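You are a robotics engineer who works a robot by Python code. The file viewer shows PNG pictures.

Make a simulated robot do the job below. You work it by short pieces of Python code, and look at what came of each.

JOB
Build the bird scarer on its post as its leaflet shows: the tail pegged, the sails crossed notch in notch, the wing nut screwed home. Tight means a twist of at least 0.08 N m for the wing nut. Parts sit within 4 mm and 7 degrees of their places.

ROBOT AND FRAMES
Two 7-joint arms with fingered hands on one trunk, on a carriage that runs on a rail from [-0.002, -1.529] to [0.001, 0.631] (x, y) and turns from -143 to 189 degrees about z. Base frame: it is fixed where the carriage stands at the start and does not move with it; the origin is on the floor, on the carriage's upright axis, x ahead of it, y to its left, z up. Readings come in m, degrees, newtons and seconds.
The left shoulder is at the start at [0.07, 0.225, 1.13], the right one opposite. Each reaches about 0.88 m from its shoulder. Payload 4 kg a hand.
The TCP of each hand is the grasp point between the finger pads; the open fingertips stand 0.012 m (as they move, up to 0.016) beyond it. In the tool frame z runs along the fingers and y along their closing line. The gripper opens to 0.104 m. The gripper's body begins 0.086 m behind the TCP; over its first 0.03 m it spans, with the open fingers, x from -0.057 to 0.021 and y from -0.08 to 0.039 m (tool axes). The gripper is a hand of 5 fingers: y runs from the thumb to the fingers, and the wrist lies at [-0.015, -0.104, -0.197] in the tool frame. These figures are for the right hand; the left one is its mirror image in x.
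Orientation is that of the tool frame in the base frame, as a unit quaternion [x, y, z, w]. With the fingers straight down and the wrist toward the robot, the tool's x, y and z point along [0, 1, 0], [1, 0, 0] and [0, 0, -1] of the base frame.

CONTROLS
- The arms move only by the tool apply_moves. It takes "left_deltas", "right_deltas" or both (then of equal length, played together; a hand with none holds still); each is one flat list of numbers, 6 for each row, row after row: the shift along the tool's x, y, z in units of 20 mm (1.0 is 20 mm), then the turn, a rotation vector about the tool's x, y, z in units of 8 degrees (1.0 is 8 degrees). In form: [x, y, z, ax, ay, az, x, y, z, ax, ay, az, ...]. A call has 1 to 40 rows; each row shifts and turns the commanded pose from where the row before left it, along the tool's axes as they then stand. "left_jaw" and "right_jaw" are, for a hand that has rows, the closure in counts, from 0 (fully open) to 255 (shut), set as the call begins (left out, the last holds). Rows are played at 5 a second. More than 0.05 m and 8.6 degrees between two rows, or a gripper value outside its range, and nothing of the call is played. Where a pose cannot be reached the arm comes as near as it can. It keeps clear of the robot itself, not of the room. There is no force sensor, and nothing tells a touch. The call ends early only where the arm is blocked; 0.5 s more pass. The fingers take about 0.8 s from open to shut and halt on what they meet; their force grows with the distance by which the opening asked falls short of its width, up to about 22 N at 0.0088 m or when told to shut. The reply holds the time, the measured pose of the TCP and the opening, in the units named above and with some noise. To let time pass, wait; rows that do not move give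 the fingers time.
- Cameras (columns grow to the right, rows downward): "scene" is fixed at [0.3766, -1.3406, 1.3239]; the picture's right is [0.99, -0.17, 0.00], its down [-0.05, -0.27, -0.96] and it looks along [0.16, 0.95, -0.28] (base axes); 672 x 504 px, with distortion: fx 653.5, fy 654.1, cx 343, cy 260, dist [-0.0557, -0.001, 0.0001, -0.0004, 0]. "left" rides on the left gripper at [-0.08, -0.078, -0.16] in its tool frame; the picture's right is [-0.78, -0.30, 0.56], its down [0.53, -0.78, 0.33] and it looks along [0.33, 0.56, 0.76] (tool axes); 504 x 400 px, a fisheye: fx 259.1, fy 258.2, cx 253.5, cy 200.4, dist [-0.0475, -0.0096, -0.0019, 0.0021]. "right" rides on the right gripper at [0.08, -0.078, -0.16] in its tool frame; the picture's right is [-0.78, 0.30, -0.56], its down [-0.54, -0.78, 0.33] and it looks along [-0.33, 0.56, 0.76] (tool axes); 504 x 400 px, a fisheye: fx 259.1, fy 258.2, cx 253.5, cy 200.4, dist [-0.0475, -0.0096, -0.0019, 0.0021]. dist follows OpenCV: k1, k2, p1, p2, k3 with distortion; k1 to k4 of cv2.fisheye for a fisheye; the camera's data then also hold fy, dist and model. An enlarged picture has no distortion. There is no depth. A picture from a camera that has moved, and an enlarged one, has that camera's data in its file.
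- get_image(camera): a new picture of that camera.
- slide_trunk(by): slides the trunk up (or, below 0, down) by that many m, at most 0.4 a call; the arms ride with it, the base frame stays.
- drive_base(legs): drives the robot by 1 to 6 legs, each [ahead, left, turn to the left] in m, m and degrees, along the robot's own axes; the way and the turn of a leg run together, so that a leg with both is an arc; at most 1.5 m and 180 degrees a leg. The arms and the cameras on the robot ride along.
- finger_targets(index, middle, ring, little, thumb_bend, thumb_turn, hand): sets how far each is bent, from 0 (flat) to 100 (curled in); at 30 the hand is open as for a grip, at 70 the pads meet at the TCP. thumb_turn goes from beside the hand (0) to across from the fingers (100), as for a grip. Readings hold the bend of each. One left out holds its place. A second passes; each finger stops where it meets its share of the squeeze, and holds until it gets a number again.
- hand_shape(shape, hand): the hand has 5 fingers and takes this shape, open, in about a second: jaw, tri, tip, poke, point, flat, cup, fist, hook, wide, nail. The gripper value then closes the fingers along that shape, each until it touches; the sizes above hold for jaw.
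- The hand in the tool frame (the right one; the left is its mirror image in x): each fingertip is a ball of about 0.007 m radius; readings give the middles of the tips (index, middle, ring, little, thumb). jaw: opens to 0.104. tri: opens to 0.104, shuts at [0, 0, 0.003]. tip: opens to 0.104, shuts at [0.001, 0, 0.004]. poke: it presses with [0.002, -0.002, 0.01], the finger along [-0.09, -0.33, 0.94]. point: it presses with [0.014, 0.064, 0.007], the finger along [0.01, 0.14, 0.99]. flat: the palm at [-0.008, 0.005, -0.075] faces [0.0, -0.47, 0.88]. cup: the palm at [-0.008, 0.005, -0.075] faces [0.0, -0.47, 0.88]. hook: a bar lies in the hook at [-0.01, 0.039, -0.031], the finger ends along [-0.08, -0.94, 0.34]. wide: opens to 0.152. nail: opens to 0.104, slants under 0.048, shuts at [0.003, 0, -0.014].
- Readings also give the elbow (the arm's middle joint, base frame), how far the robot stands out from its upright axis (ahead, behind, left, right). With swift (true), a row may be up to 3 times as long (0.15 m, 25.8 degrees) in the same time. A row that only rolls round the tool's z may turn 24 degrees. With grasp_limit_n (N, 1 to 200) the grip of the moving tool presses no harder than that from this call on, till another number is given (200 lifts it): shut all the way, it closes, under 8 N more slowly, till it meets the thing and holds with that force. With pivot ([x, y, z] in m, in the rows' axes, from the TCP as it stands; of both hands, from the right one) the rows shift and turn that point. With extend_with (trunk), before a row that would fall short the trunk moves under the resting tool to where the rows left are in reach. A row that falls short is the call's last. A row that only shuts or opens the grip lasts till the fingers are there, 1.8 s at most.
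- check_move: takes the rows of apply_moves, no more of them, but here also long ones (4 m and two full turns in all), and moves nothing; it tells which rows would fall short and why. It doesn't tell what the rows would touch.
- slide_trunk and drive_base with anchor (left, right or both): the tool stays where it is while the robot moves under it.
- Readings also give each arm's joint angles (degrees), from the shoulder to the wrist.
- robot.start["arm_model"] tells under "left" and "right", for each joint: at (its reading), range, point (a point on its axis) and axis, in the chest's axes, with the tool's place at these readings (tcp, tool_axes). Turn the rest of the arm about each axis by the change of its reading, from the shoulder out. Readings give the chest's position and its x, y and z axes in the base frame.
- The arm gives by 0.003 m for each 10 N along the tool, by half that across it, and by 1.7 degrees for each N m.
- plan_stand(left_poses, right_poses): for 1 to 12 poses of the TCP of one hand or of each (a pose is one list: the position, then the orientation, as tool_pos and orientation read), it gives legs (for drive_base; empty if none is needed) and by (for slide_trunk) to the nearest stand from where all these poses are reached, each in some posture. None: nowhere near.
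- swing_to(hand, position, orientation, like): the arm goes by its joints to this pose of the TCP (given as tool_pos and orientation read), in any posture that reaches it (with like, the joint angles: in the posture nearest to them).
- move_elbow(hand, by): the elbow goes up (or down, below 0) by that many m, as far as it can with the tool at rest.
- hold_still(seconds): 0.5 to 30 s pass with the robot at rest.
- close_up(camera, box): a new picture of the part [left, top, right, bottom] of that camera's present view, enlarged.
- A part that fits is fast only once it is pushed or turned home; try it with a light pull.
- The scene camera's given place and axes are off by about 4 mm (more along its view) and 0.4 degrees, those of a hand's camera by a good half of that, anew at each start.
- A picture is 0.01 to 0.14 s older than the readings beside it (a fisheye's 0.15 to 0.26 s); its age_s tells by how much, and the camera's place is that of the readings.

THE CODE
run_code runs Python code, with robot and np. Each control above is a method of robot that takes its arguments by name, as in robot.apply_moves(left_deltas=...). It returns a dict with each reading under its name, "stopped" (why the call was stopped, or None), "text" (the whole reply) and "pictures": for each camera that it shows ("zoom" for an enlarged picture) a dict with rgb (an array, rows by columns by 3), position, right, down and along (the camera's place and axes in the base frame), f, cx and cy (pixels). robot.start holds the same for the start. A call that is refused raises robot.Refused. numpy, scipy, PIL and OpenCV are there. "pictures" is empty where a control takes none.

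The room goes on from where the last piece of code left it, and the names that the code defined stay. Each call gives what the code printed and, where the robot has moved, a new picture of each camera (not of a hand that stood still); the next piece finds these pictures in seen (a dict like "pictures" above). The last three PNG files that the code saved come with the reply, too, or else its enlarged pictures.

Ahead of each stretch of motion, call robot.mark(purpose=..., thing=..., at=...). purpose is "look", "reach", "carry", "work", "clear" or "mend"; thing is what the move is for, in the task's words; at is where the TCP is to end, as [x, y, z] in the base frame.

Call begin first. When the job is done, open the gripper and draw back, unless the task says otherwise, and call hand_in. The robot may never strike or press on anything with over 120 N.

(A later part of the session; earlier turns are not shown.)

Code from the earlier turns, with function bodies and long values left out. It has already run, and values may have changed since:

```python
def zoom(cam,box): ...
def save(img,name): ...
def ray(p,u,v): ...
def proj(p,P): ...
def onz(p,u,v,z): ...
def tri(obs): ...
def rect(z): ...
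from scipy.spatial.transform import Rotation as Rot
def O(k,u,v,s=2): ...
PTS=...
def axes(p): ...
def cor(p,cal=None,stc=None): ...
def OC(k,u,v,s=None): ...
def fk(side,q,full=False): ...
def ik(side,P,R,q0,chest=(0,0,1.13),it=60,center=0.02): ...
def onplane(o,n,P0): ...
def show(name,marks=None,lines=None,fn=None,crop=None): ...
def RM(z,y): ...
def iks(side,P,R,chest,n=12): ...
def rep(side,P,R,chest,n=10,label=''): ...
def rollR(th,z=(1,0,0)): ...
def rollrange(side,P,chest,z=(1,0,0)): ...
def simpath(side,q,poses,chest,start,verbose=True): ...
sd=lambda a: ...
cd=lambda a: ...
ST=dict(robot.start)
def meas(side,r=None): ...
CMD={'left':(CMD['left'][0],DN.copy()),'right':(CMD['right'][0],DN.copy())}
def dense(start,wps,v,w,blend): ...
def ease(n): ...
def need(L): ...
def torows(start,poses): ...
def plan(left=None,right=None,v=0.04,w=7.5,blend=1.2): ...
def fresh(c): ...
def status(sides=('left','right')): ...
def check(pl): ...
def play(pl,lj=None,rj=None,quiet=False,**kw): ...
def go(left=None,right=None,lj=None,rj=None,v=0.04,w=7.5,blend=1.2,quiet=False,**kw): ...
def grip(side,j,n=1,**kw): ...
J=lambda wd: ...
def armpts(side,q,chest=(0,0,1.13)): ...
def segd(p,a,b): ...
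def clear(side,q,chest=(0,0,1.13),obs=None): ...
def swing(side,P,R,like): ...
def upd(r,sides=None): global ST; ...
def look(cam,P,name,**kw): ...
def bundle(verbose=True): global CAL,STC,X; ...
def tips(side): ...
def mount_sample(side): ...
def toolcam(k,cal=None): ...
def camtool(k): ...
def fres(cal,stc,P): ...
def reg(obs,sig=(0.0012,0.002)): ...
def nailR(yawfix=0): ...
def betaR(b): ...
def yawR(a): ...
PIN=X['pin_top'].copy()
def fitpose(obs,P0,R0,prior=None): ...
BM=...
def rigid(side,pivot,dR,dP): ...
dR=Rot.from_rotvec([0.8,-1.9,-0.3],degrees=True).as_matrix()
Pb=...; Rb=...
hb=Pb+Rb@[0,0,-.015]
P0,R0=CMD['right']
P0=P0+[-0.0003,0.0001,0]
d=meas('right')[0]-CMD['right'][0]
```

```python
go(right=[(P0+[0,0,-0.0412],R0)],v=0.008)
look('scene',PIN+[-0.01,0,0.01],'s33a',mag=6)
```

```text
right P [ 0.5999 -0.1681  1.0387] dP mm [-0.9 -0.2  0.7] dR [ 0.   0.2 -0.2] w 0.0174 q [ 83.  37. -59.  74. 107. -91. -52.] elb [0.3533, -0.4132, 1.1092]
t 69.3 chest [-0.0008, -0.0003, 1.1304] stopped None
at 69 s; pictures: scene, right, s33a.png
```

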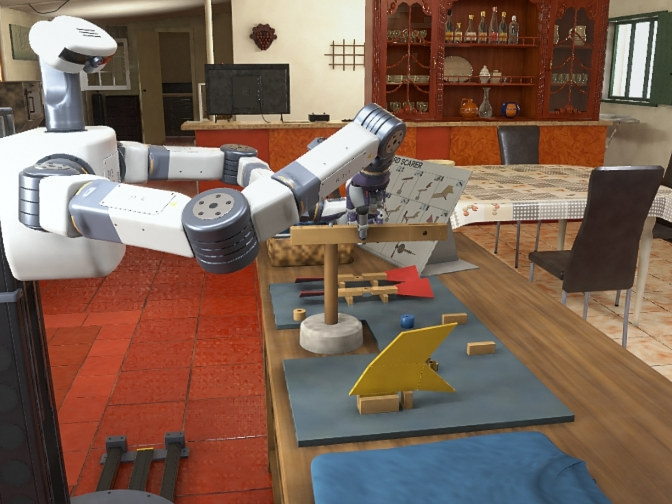

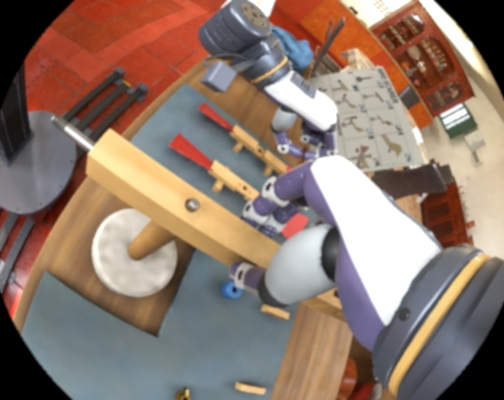

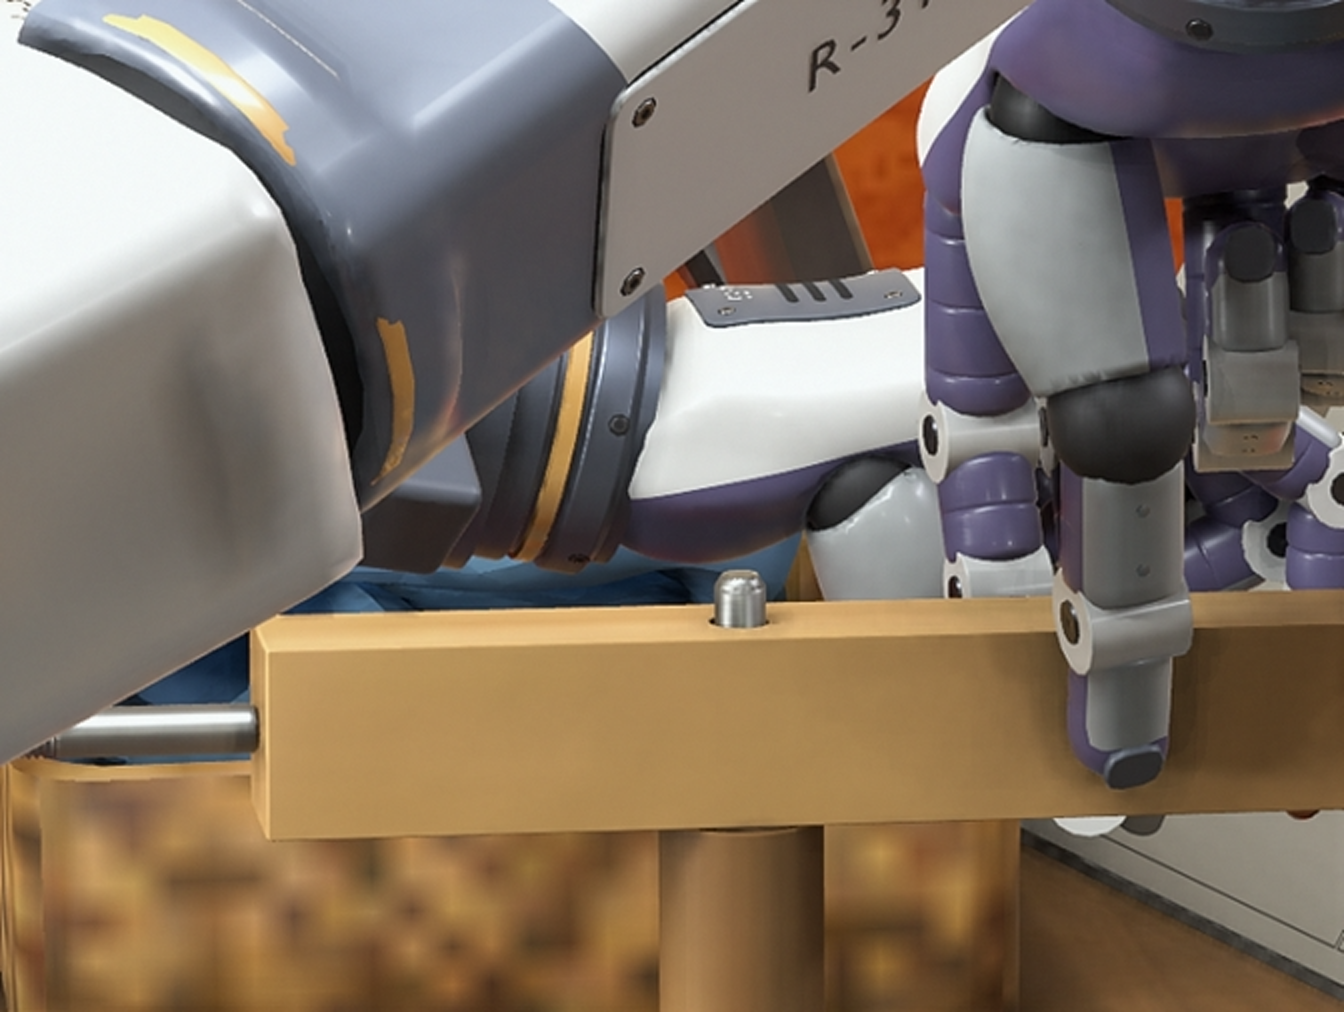

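```python
print(X['tail_nose'],X['tail_k'],X['tail_low'])
yN=X['tail_nose'][1]
TP={n:onplane(OC('s_tail',u_,v_),[0,1,0],[0,yN,0]) for n,(u_,v_) in dict(nose=(123,764),k=(319,481),top1=(645,153),top2=(1190,57),notch=(861,441),low=(1186,738),b=(790,711),tab_f=(224,756),tab_r=(595,727)).items()}
T0=(TP['tab_f']+TP['tab_r'])/2+[0,0.003,0]; print(T0)
TM={n:p-T0 for n,p in TP.items()}; print(TM)
RT=RM([sd(45),0,-cd(45)],[0,1,0]); TG=T0+np.array([0.0625,0,0.077])
robot.mark(purpose='clear',thing='beam',at=[0.6,-0.168,1.09])
grip('right',J(0.045),quiet=True)
robot.mark(purpose='reach',thing='tail',at=list(TG))
P0,R0=CMD['right']
pl=plan(right=[(P0+[0,0,0.055],R0),([0.59,-0.27,1.10],RM([sd(10),0,-cd(10)],[0,1,0])),(TG-RT[:,2]*0.085,RT),(TG-RT[:,2]*0.035,RT)],v=0.035,blend=0.8)
check(pl); play(pl)
look('scene',[0.62,-0.17,1.03],'s34',mag=3)
look('right',T0+[0.02,0,0.05],'r34',mag=2.5,marks=[TP[k] for k in ('nose','k','top1','tab_f','b')])
```

```text
[ 0.5296 -0.4723  0.86  ] [ 0.5597 -0.472   0.9048] [ 0.6988 -0.4719  0.8501]
[ 0.5744 -0.4693  0.8601]
{'nose': array([-0.0447, -0.003 , -0.0001]), 'k': array([-0.0148, -0.003 ,  0.0447]), 'top1': array([ 0.0346, -0.003 ,  0.0948]), 'top2': array([ 0.1194, -0.003 ,  0.1048]), 'notch': array([ 0.0699, -0.003 ,  0.045 ]), 'low': array([ 0.1244, -0.003 , -0.0098]), 'b': array([ 0.0601, -0.003 ,  0.0002]), 'tab_f': array([-0.0291, -0.003 , -0.    ]), 'tab_r': array([ 0.0291, -0.003 ,  0.    ])}
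every row is in reach
right fingertips at the last pose, as now bent (base frame): [[0.61, -0.439, 0.953], [0.622, -0.439, 0.965], [0.59, -0.476, 1.02], [0.595, -0.477, 1.032], [0.615, -0.5, 0.96]]
right P [ 0.6124 -0.4716  0.9624] dP mm [ 0.3 -2.3  0.5] dR [-0.1  0.2  0.2] w 0.0452 q [  53.   73.  -44.   77.  122.  -62. -116.] elb [0.1668, -0.5454, 1.0766]
t 74.2 chest [-0.0008, -0.0, 1.1319] stopped None
at 74 s; pictures: scene, right, s34.png, r34.png
```

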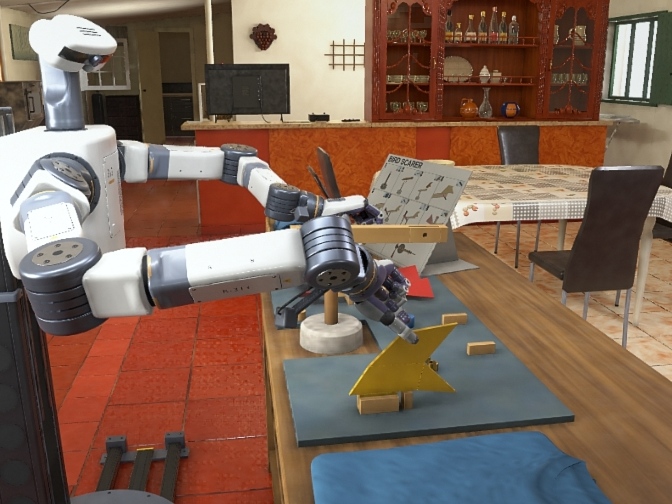

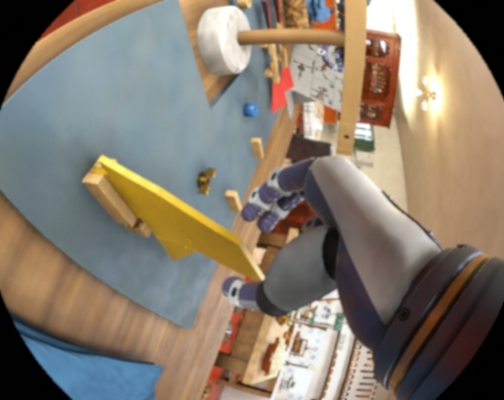

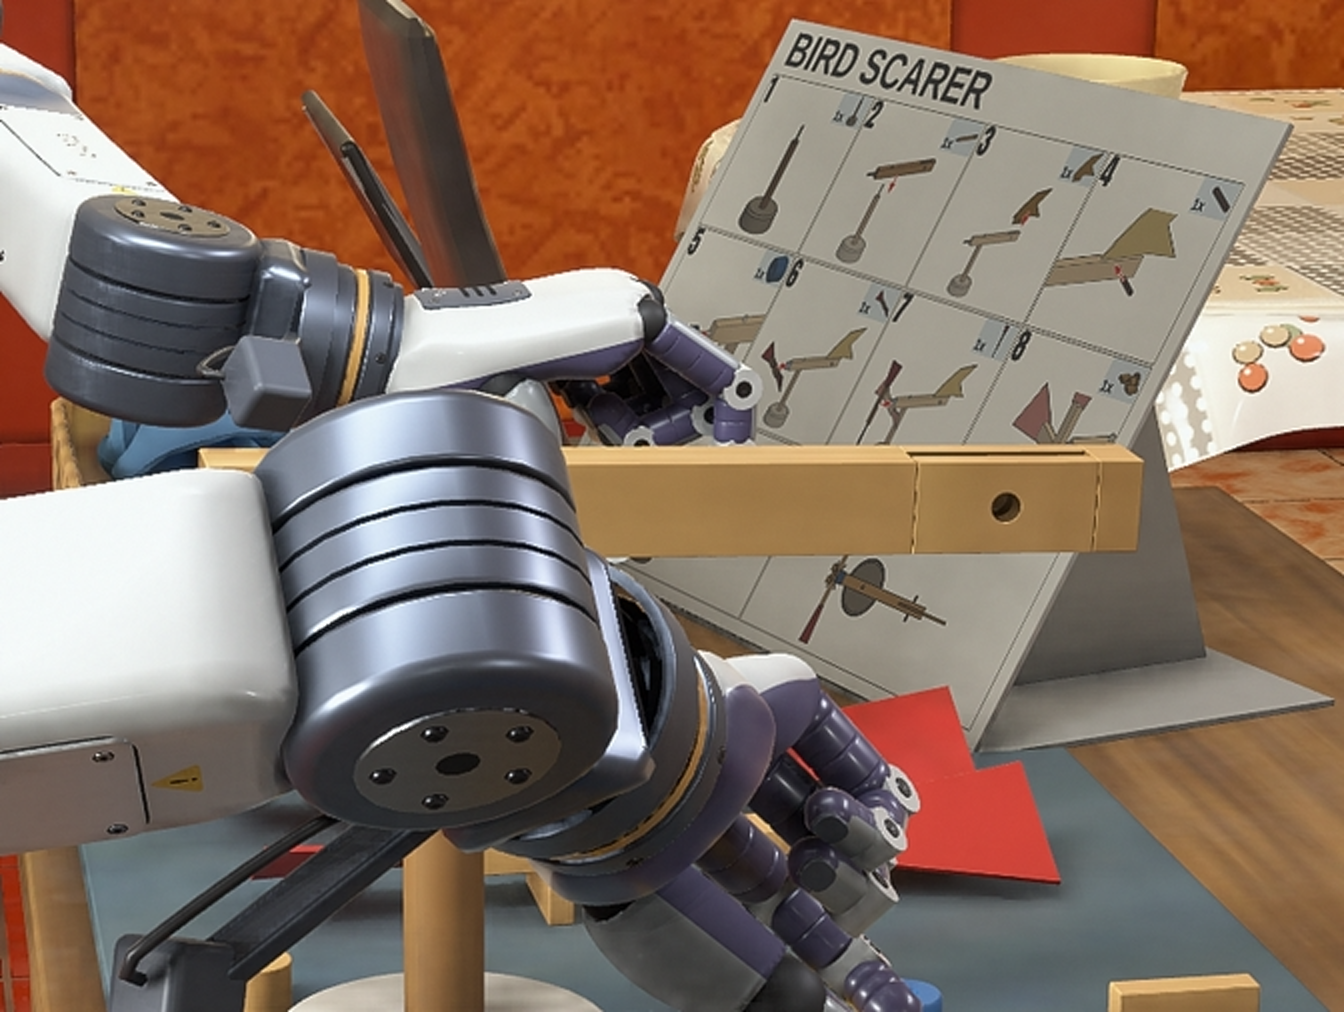

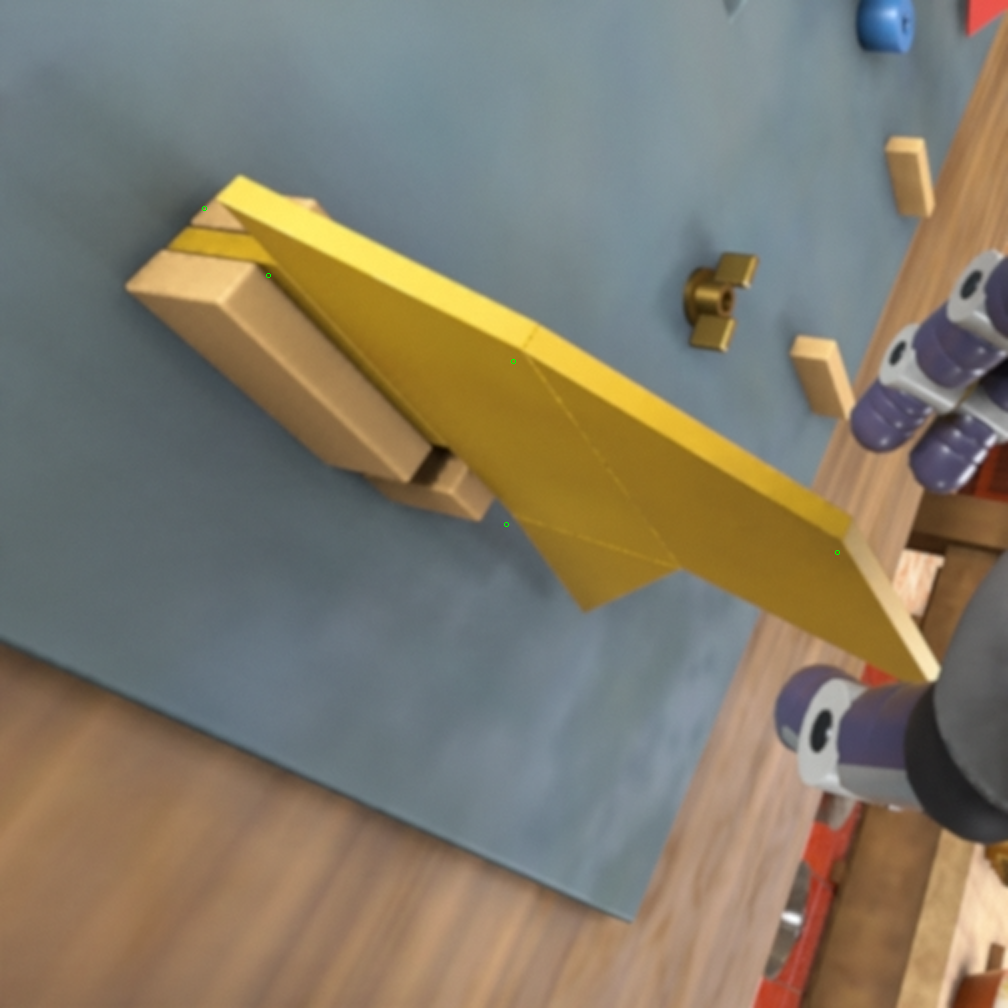

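```python
PTS['tail_nose'].append(('r34',217,202)); PTS['tail_k'].append(('r34',524,349)); PTS['tail_low'].append(('r34',585,611))
PTS['tail_top1']=[('s_tail',645,153),('r34',845,537)]; PTS['tail_notch']=[('s_tail',861,441),('r34',681,569)]
PTS['nut'].append(('r34',726,302))
bundle()
Pt,Rt=camtool('r34'); print(Pt-CMD['right'][0],Rot.from_matrix(Rt@CMD['right'][1].T).as_rotvec(degrees=True))
for n in ('tail_nose','tail_k','tail_top1','tail_notch','tail_low'): print(n,X[n],Rt.T@(X[n]-Pt))
```

```text
res lf_m s1 [ 2.8 -2. ]
cost 45.616480184007386
scene [ 2.5 -1.6 -2.3] [-0.06 -0.36 -0.07]
left [-0.3 -3.   2.5] [0.06 0.07 0.13]
right [-0.8 -1.2  1.1] [ 0.03  0.15 -0.16]
   left0 [0.9 0.6 0.3] [-0.05 -0.    0.04]
   left5 [-1.8 -0.7  0.4] [0.06 0.   0.  ]
   left6 [-0.2 -0.  -0.4] [-0.   -0.   -0.01]
   right0 [0.6 0.5 0.3] [-0.01  0.01 -0.07]
   right26 [ 0.4 -0.5  0.3] [0.01 0.1  0.  ]
   right28 [-0.3  0.8 -1. ] [-0.03  0.03  0.01]
   right4 [-0.4  1.1  0.4] [-0.03 -0.08  0.01]
   right7 [-0.1  0.6 -0.1] [-0.02 -0.    0.02]
[-0.0003 -0.0019  0.0001] [-0.1286  0.4041  0.1548]
tail_nose [ 0.5294 -0.4715  0.8607] [0.1298 0.0001 0.0143]
tail_k [ 0.5594 -0.4709  0.9053] [0.0772 0.0005 0.0036]
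tail_top1 [ 0.609  -0.4699  0.955 ] [0.0069 0.0012 0.003 ]
tail_notch [ 0.644  -0.4707  0.9052] [0.0169 0.0005 0.063 ]
tail_low [ 0.6985 -0.4704  0.8505] [0.0166 0.0007 0.1402]
at 74 s; pictures: none, as the robot has not moved
```

```python
yN=-0.4706
TP={n:onplane(OC('s_tail',u_,v_),[0,1,0],[0,yN,0]) for n,(u_,v_) in dict(nose=(123,764),k=(319,481),top1=(645,153),top2=(1190,57),notch=(861,441),low=(1186,738),b=(790,711),tab_f=(224,756),tab_r=(595,727)).items()}
T0=(TP['tab_f']+TP['tab_r'])/2+[0,0.003,0]; TM={n:p-T0 for n,p in TP.items()}
TG2=TG+[0,0.0038,0]
go(right=[(TG2-RT[:,2]*0.02,RT),(TG2,RT)],rj=J(0.022),v=0.01,blend=0.5,quiet=True)
grip('right',255,grasp_limit_n=14)
print(ST['right_fingertips'])
robot.mark(purpose='carry',thing='tail',at=[0.788,-0.171,1.12])
go(right=[(TG2+[0,0,0.04],RT)],v=0.012)
look('scene',T0+[0.035,0,0.06],'s35',mag=5)
look('right',T0+[0.02,0,0.06],'r35',mag=2.5)
```

```text
right P [ 0.6374 -0.4641  0.9356] dP mm [ 0.5  1.4 -1.5] dR [-0.1  0.2  0.2] w 0.003 q [  55.   68.  -47.   71.  121.  -61. -119.] elb [0.1933, -0.5334, 1.0615]
t 77.1 chest [-0.0004, 0.0007, 1.1315] stopped None
[[0.0085, 0.0066, 0.0046], [-0.008, 0.0075, 0.0036], [-0.0247, -0.0066, -0.0581], [-0.037, -0.0073, -0.064], [0.0001, -0.0081, 0.0028]]
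right P [ 0.638  -0.4655  0.9771] dP mm [ 1.1 -0.  -0. ] dR [-0.1  0.2  0.2] w 0.0021 q [  60.   69.  -46.   72.  118.  -65. -114.] elb [0.1965, -0.5373, 1.0761]
t 78.4 chest [-0.0005, 0.0008, 1.1316] stopped None
at 78 s; pictures: scene, right, s35.png, r35.png
```

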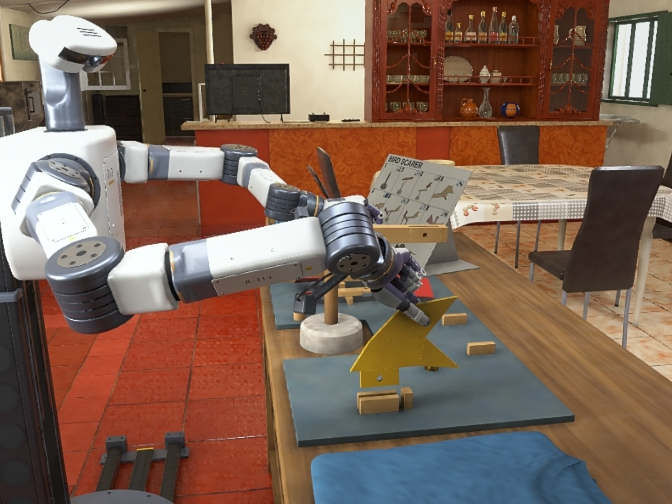

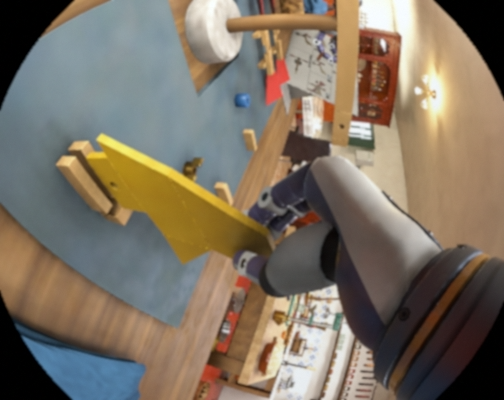

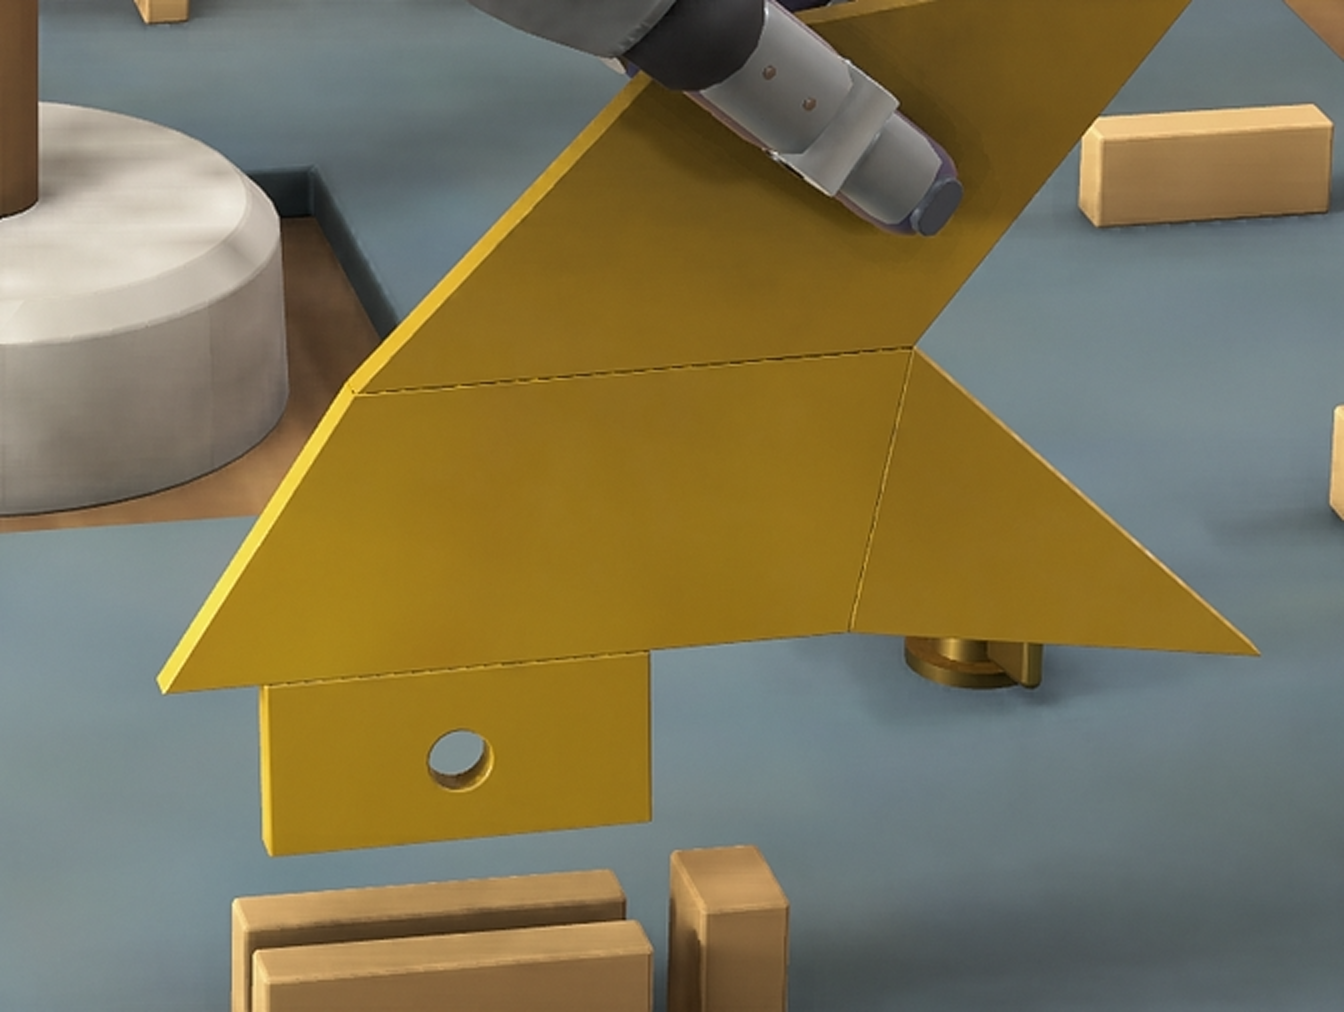

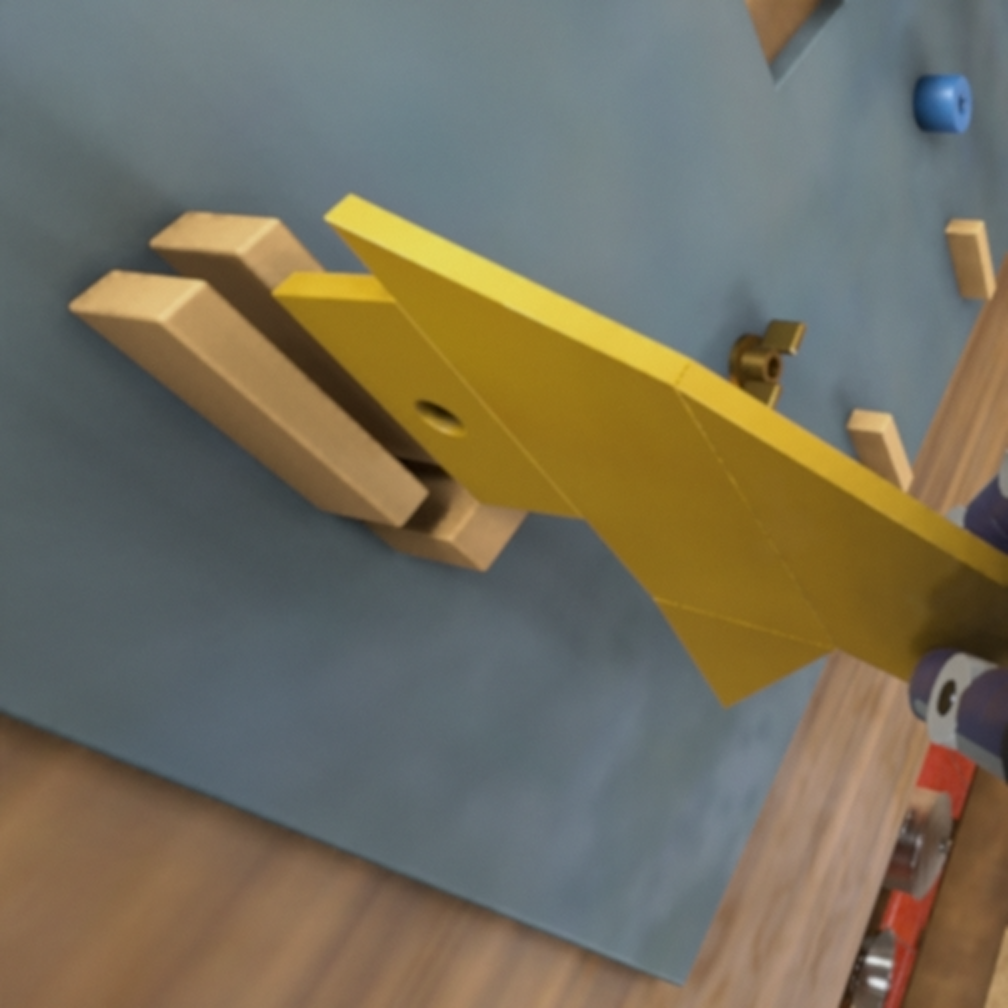

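```python
TMn={k:np.array([v[0],-0.003,v[2]]) for k,v in TM.items()}
reg([('r35',963,104,X['spacer']),('r35',773,368,X['nut']),('r35',775,87,X['matc'])])
Pq,Rq=fitpose([('s35',165,693,TMn['nose']),('s35',357,394,TMn['k']),('s35',913,347,TMn['notch']),('s35',1260,655,TMn['low']),('s35',852,632,TMn['b']),('s35',268,686,TMn['tab_f']),('s35',651,651,TMn['tab_r']),
 ('r35',323,219,TMn['nose']),('r35',676,387,TMn['k']),('r35',835,650,TMn['notch']),('r35',728,708,TMn['low']),('r35',655,598,TMn['b'])],T0+[0,0,0.04],np.eye(3))
for n,(u_,v_) in dict(tab_fb=(273,856),tab_rb=(652,820),hole=(461,760),hl=(427,762),hr=(495,757)).items():
    p=onplane(OC('s35',u_,v_),Rq[:,1],Pq-0.003*Rq[:,1]); TMn[n]=Rq.T@(p-Pq); print(n,TMn[n])
look('scene',[0.73,-0.17,1.03],'s35b',mag=6)
look('right',[0.72,-0.17,1.03],'r35b',mag=4)
look('right',[0.52,-0.17,1.03],'r35c',mag=4,marks=[X['pin_top']])
```

```text
reg right29 [  9.5   6.2 -40.6] [2.14 0.79 2.67] res [ -51.8   59.7  -27.8   39.    93.9 -103.2]
fit [ 0.5753 -0.4634  0.8966] rot [-2.85 -3.36 -3.52] res [ -9.7  10.1 -20.5   8.9 -16.5   0.1   1.9  -2.7  -8.5   0.7  -9.2   6.5  -9.8   2.9  76.6  64.7  -9.6   9.4 -22.5 -17.4  -7.6   6.6  -0.8   3.4]
tab_fb [-0.0285 -0.003  -0.0266]
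tab_rb [ 0.0295 -0.003  -0.0271]
hole [ 0.0009 -0.003  -0.0142]
hl [-0.0043 -0.003  -0.0139]
hr [ 0.0061 -0.003  -0.0142]
at 78 s; pictures: s35b.png, r35b.png, r35c.png
```

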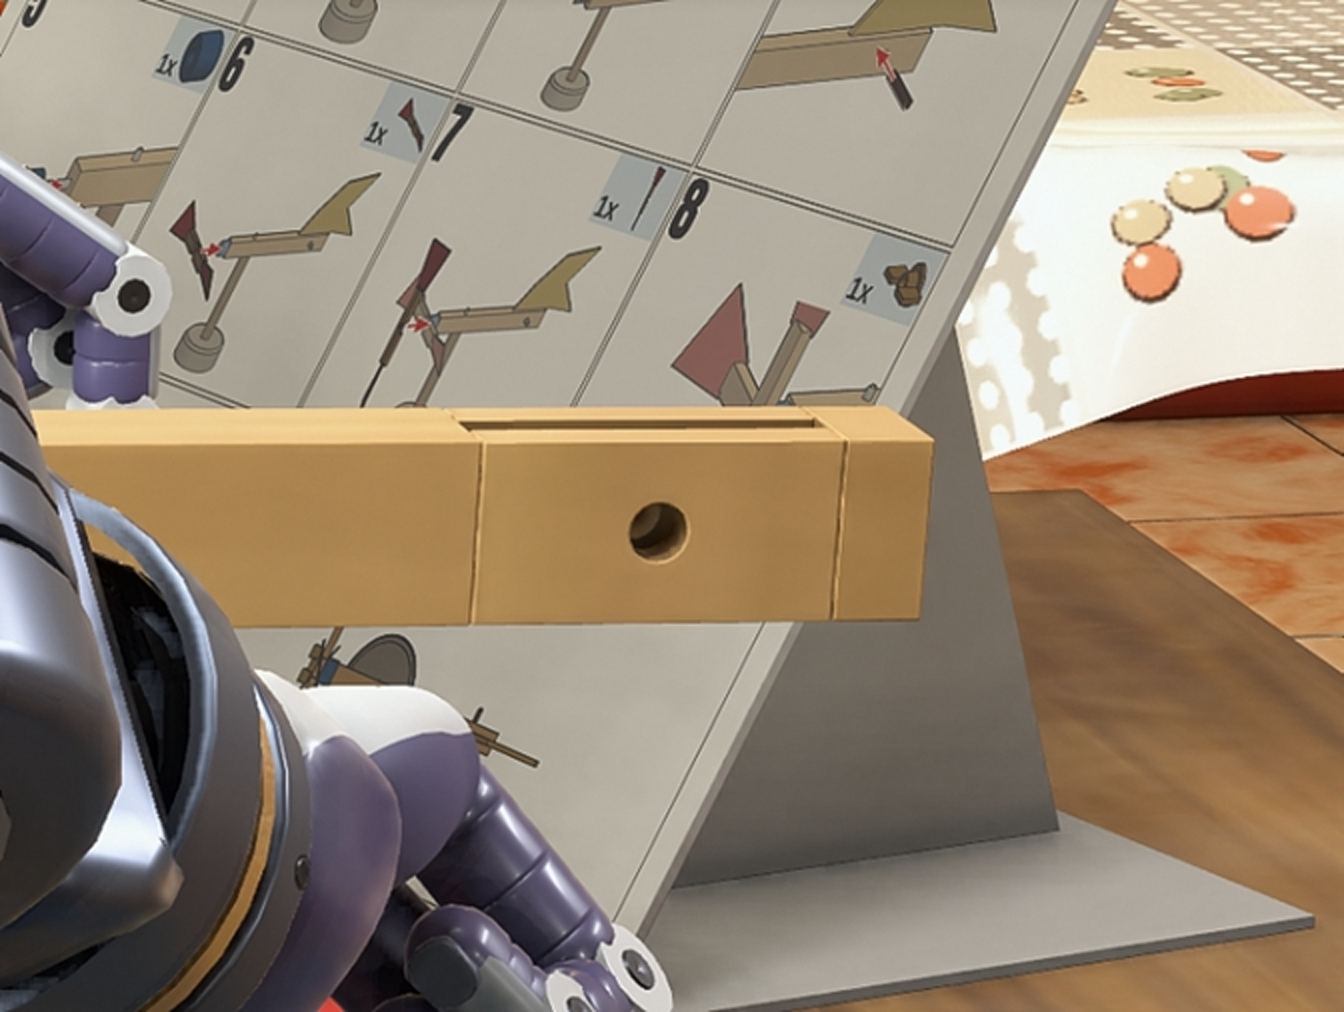

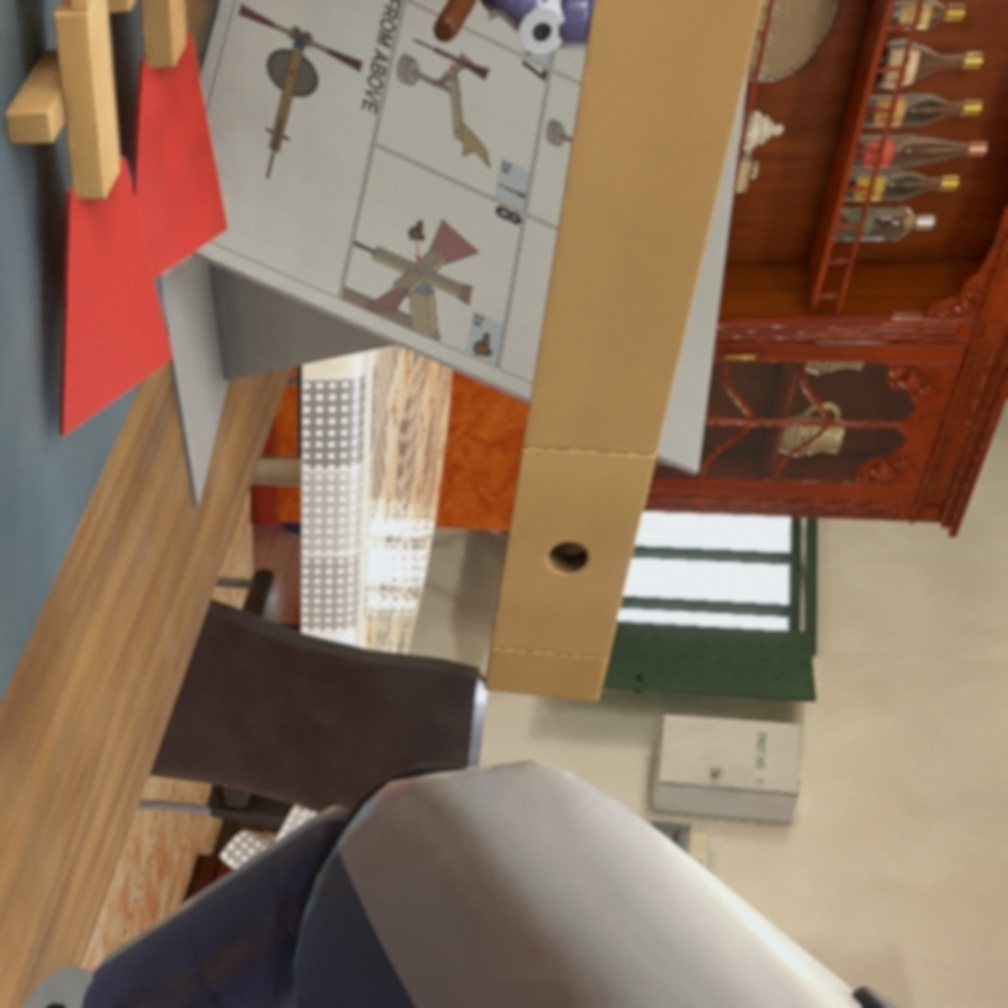

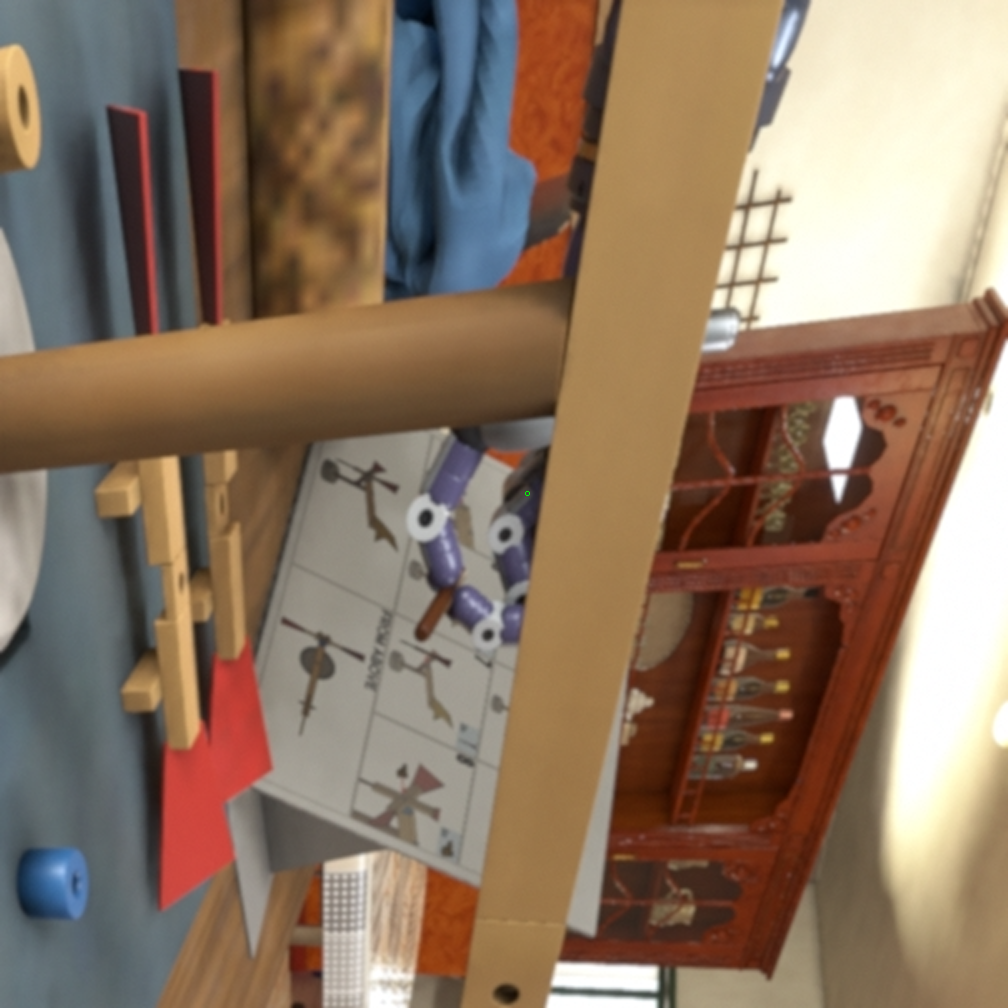

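```python
reg([('r35',963,104,X['spacer']),('r35',773,368,X['nut']),('r35c',738,328,X['pin_top']),('r35c',24,106,X['holder']),('r35b',61,436,X['sB_t1']),('r35b',228,231,X['sA_t2'])])
Pq,Rq=fitpose([('s35',165,693,TMn['nose']),('s35',357,394,TMn['k']),('s35',913,347,TMn['notch']),('s35',1260,655,TMn['low']),('s35',852,632,TMn['b']),('s35',268,686,TMn['tab_f']),('s35',651,651,TMn['tab_r']),
 ('r35',323,219,TMn['nose']),('r35',676,387,TMn['k']),('r35',835,650,TMn['notch']),('r35',728,708,TMn['low']),('r35',655,598,TMn['b'])],T0+[0,0,0.04],np.eye(3))
for n,(u_,v_) in dict(tab_fb=(273,856),tab_rb=(652,820),hole=(461,760),hl=(427,762),hr=(495,757)).items():
    p=onplane(OC('s35',u_,v_),Rq[:,1],Pq-0.003*Rq[:,1]); TMn[n]=Rq.T@(p-Pq); print(n,TMn[n])
BM.update(s0t=(.15,-.012,.015),s0b=(.15,-.012,-.015),s1t=(.21,-.012,.015),s1b=(.21,-.012,-.015))
B0=X['post_top']+[0,0,0.015]
Pb,Rb=fitpose([('s35b',933,439,BM['ent']),('s35b',919,617,BM['enb']),('s35b',659,532,BM['side']),('s35b',483,443,BM['s0t']),('s35b',473,624,BM['s0b']),('s35b',846,440,BM['s1t']),('s35b',833,619,BM['s1b']),
 ('r35b',601,700,BM['ent']),('r35b',486,690,BM['enb']),('r35b',568,557,BM['side']),('r35b',656,456,BM['s0t']),('r35b',524,448,BM['s0b'])],B0,np.eye(3),prior=[.0005]*3+[.02,.1,.3])
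```

```text
reg right29 [-3.4 -0.3  0.9] [ 0.01 -0.12 -0.03] res [-1.   0.6 -1.8 -1.2 -0.2  0.3 -0.4  0.6  1.1  0.3  0.3 -1.1]
fit [ 0.5755 -0.4673  0.8989] rot [-1.8  -1.37 -0.38] res [-1.2  5.  -1.1  5.1 -1.1  3.2 -2.4  2.4 -3.7  2.1 -0.6  2.3 -3.   2.3  4.2  0.2  7.6  3.3 11.4  2.4  2.6  1.6  4.5  1.9]
tab_fb [-0.0288 -0.003  -0.0272]
tab_rb [ 0.0295 -0.003  -0.0272]
hole [ 0.0002 -0.003  -0.0145]
hl [-0.005  -0.003  -0.0143]
hr [ 0.0054 -0.003  -0.0145]
fit [ 0.5448 -0.1705  1.0348] rot [0.47 1.91 1.69] res [ 1.9 -3.   1.2  0.8 -0.6 -1.  -0.2 -1.8 -2.   1.2 -0.7 -3.  -1.8  0.3 -3.1  1.8 -2.7 -0.2 -1.1  1.2 -0.7  0.3 -2.6 -0.2]
at 78 s; pictures: none, as the robot has not moved
```

```python
def target(side,Pobj,Robj,Pt_,Rt_):
    dR=Rt_@Robj.T; return rigid(side,Pobj,dR,np.array(Pt_)-Pobj)
SL=Pb+Rb@[0.18,0,0.015]; print(SL)
Ph,Rh=target('right',Pq,Rq,SL+Rb@[0,0,0.038],Rb); print(Ph)
pl=plan(right=[([0.68,-0.42,1.10],RT),([0.765,-0.27,1.17],Rh),(Ph+[0,0,0.012],Rh),(Ph,Rh)],v=0.035,blend=1.0)
check(pl); play(pl)
look('scene',SL+[0.01,0,0.03],'s36',mag=6)
look('right',SL+[0,0,0.02],'r36',mag=3.2)
look('left',SL+[0,0,0.02],'l36',mag=5)
```

```text
[ 0.7251 -0.1653  1.0438]
[ 0.7922 -0.1644  1.1565]
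every row is in reach
right fingertips at the last pose, as now bent (base frame): [[0.788, -0.157, 1.148], [0.801, -0.157, 1.16], [0.768, -0.172, 1.221], [0.774, -0.173, 1.233], [0.795, -0.173, 1.154]]
right P [ 0.7922 -0.1646  1.1577] dP mm [ 0.  -0.2  1.2] dR [-0.4  0.1 -0. ] w 0.0021 q [ 96.  21. -57.  40.  96. -71. -89.] elb [0.3891, -0.3327, 1.1762]
t 81.9 chest [-0.0002, 0.0003, 1.1322] stopped None
at 82 s; pictures: scene, right, s36.png, r36.png, l36.png
```

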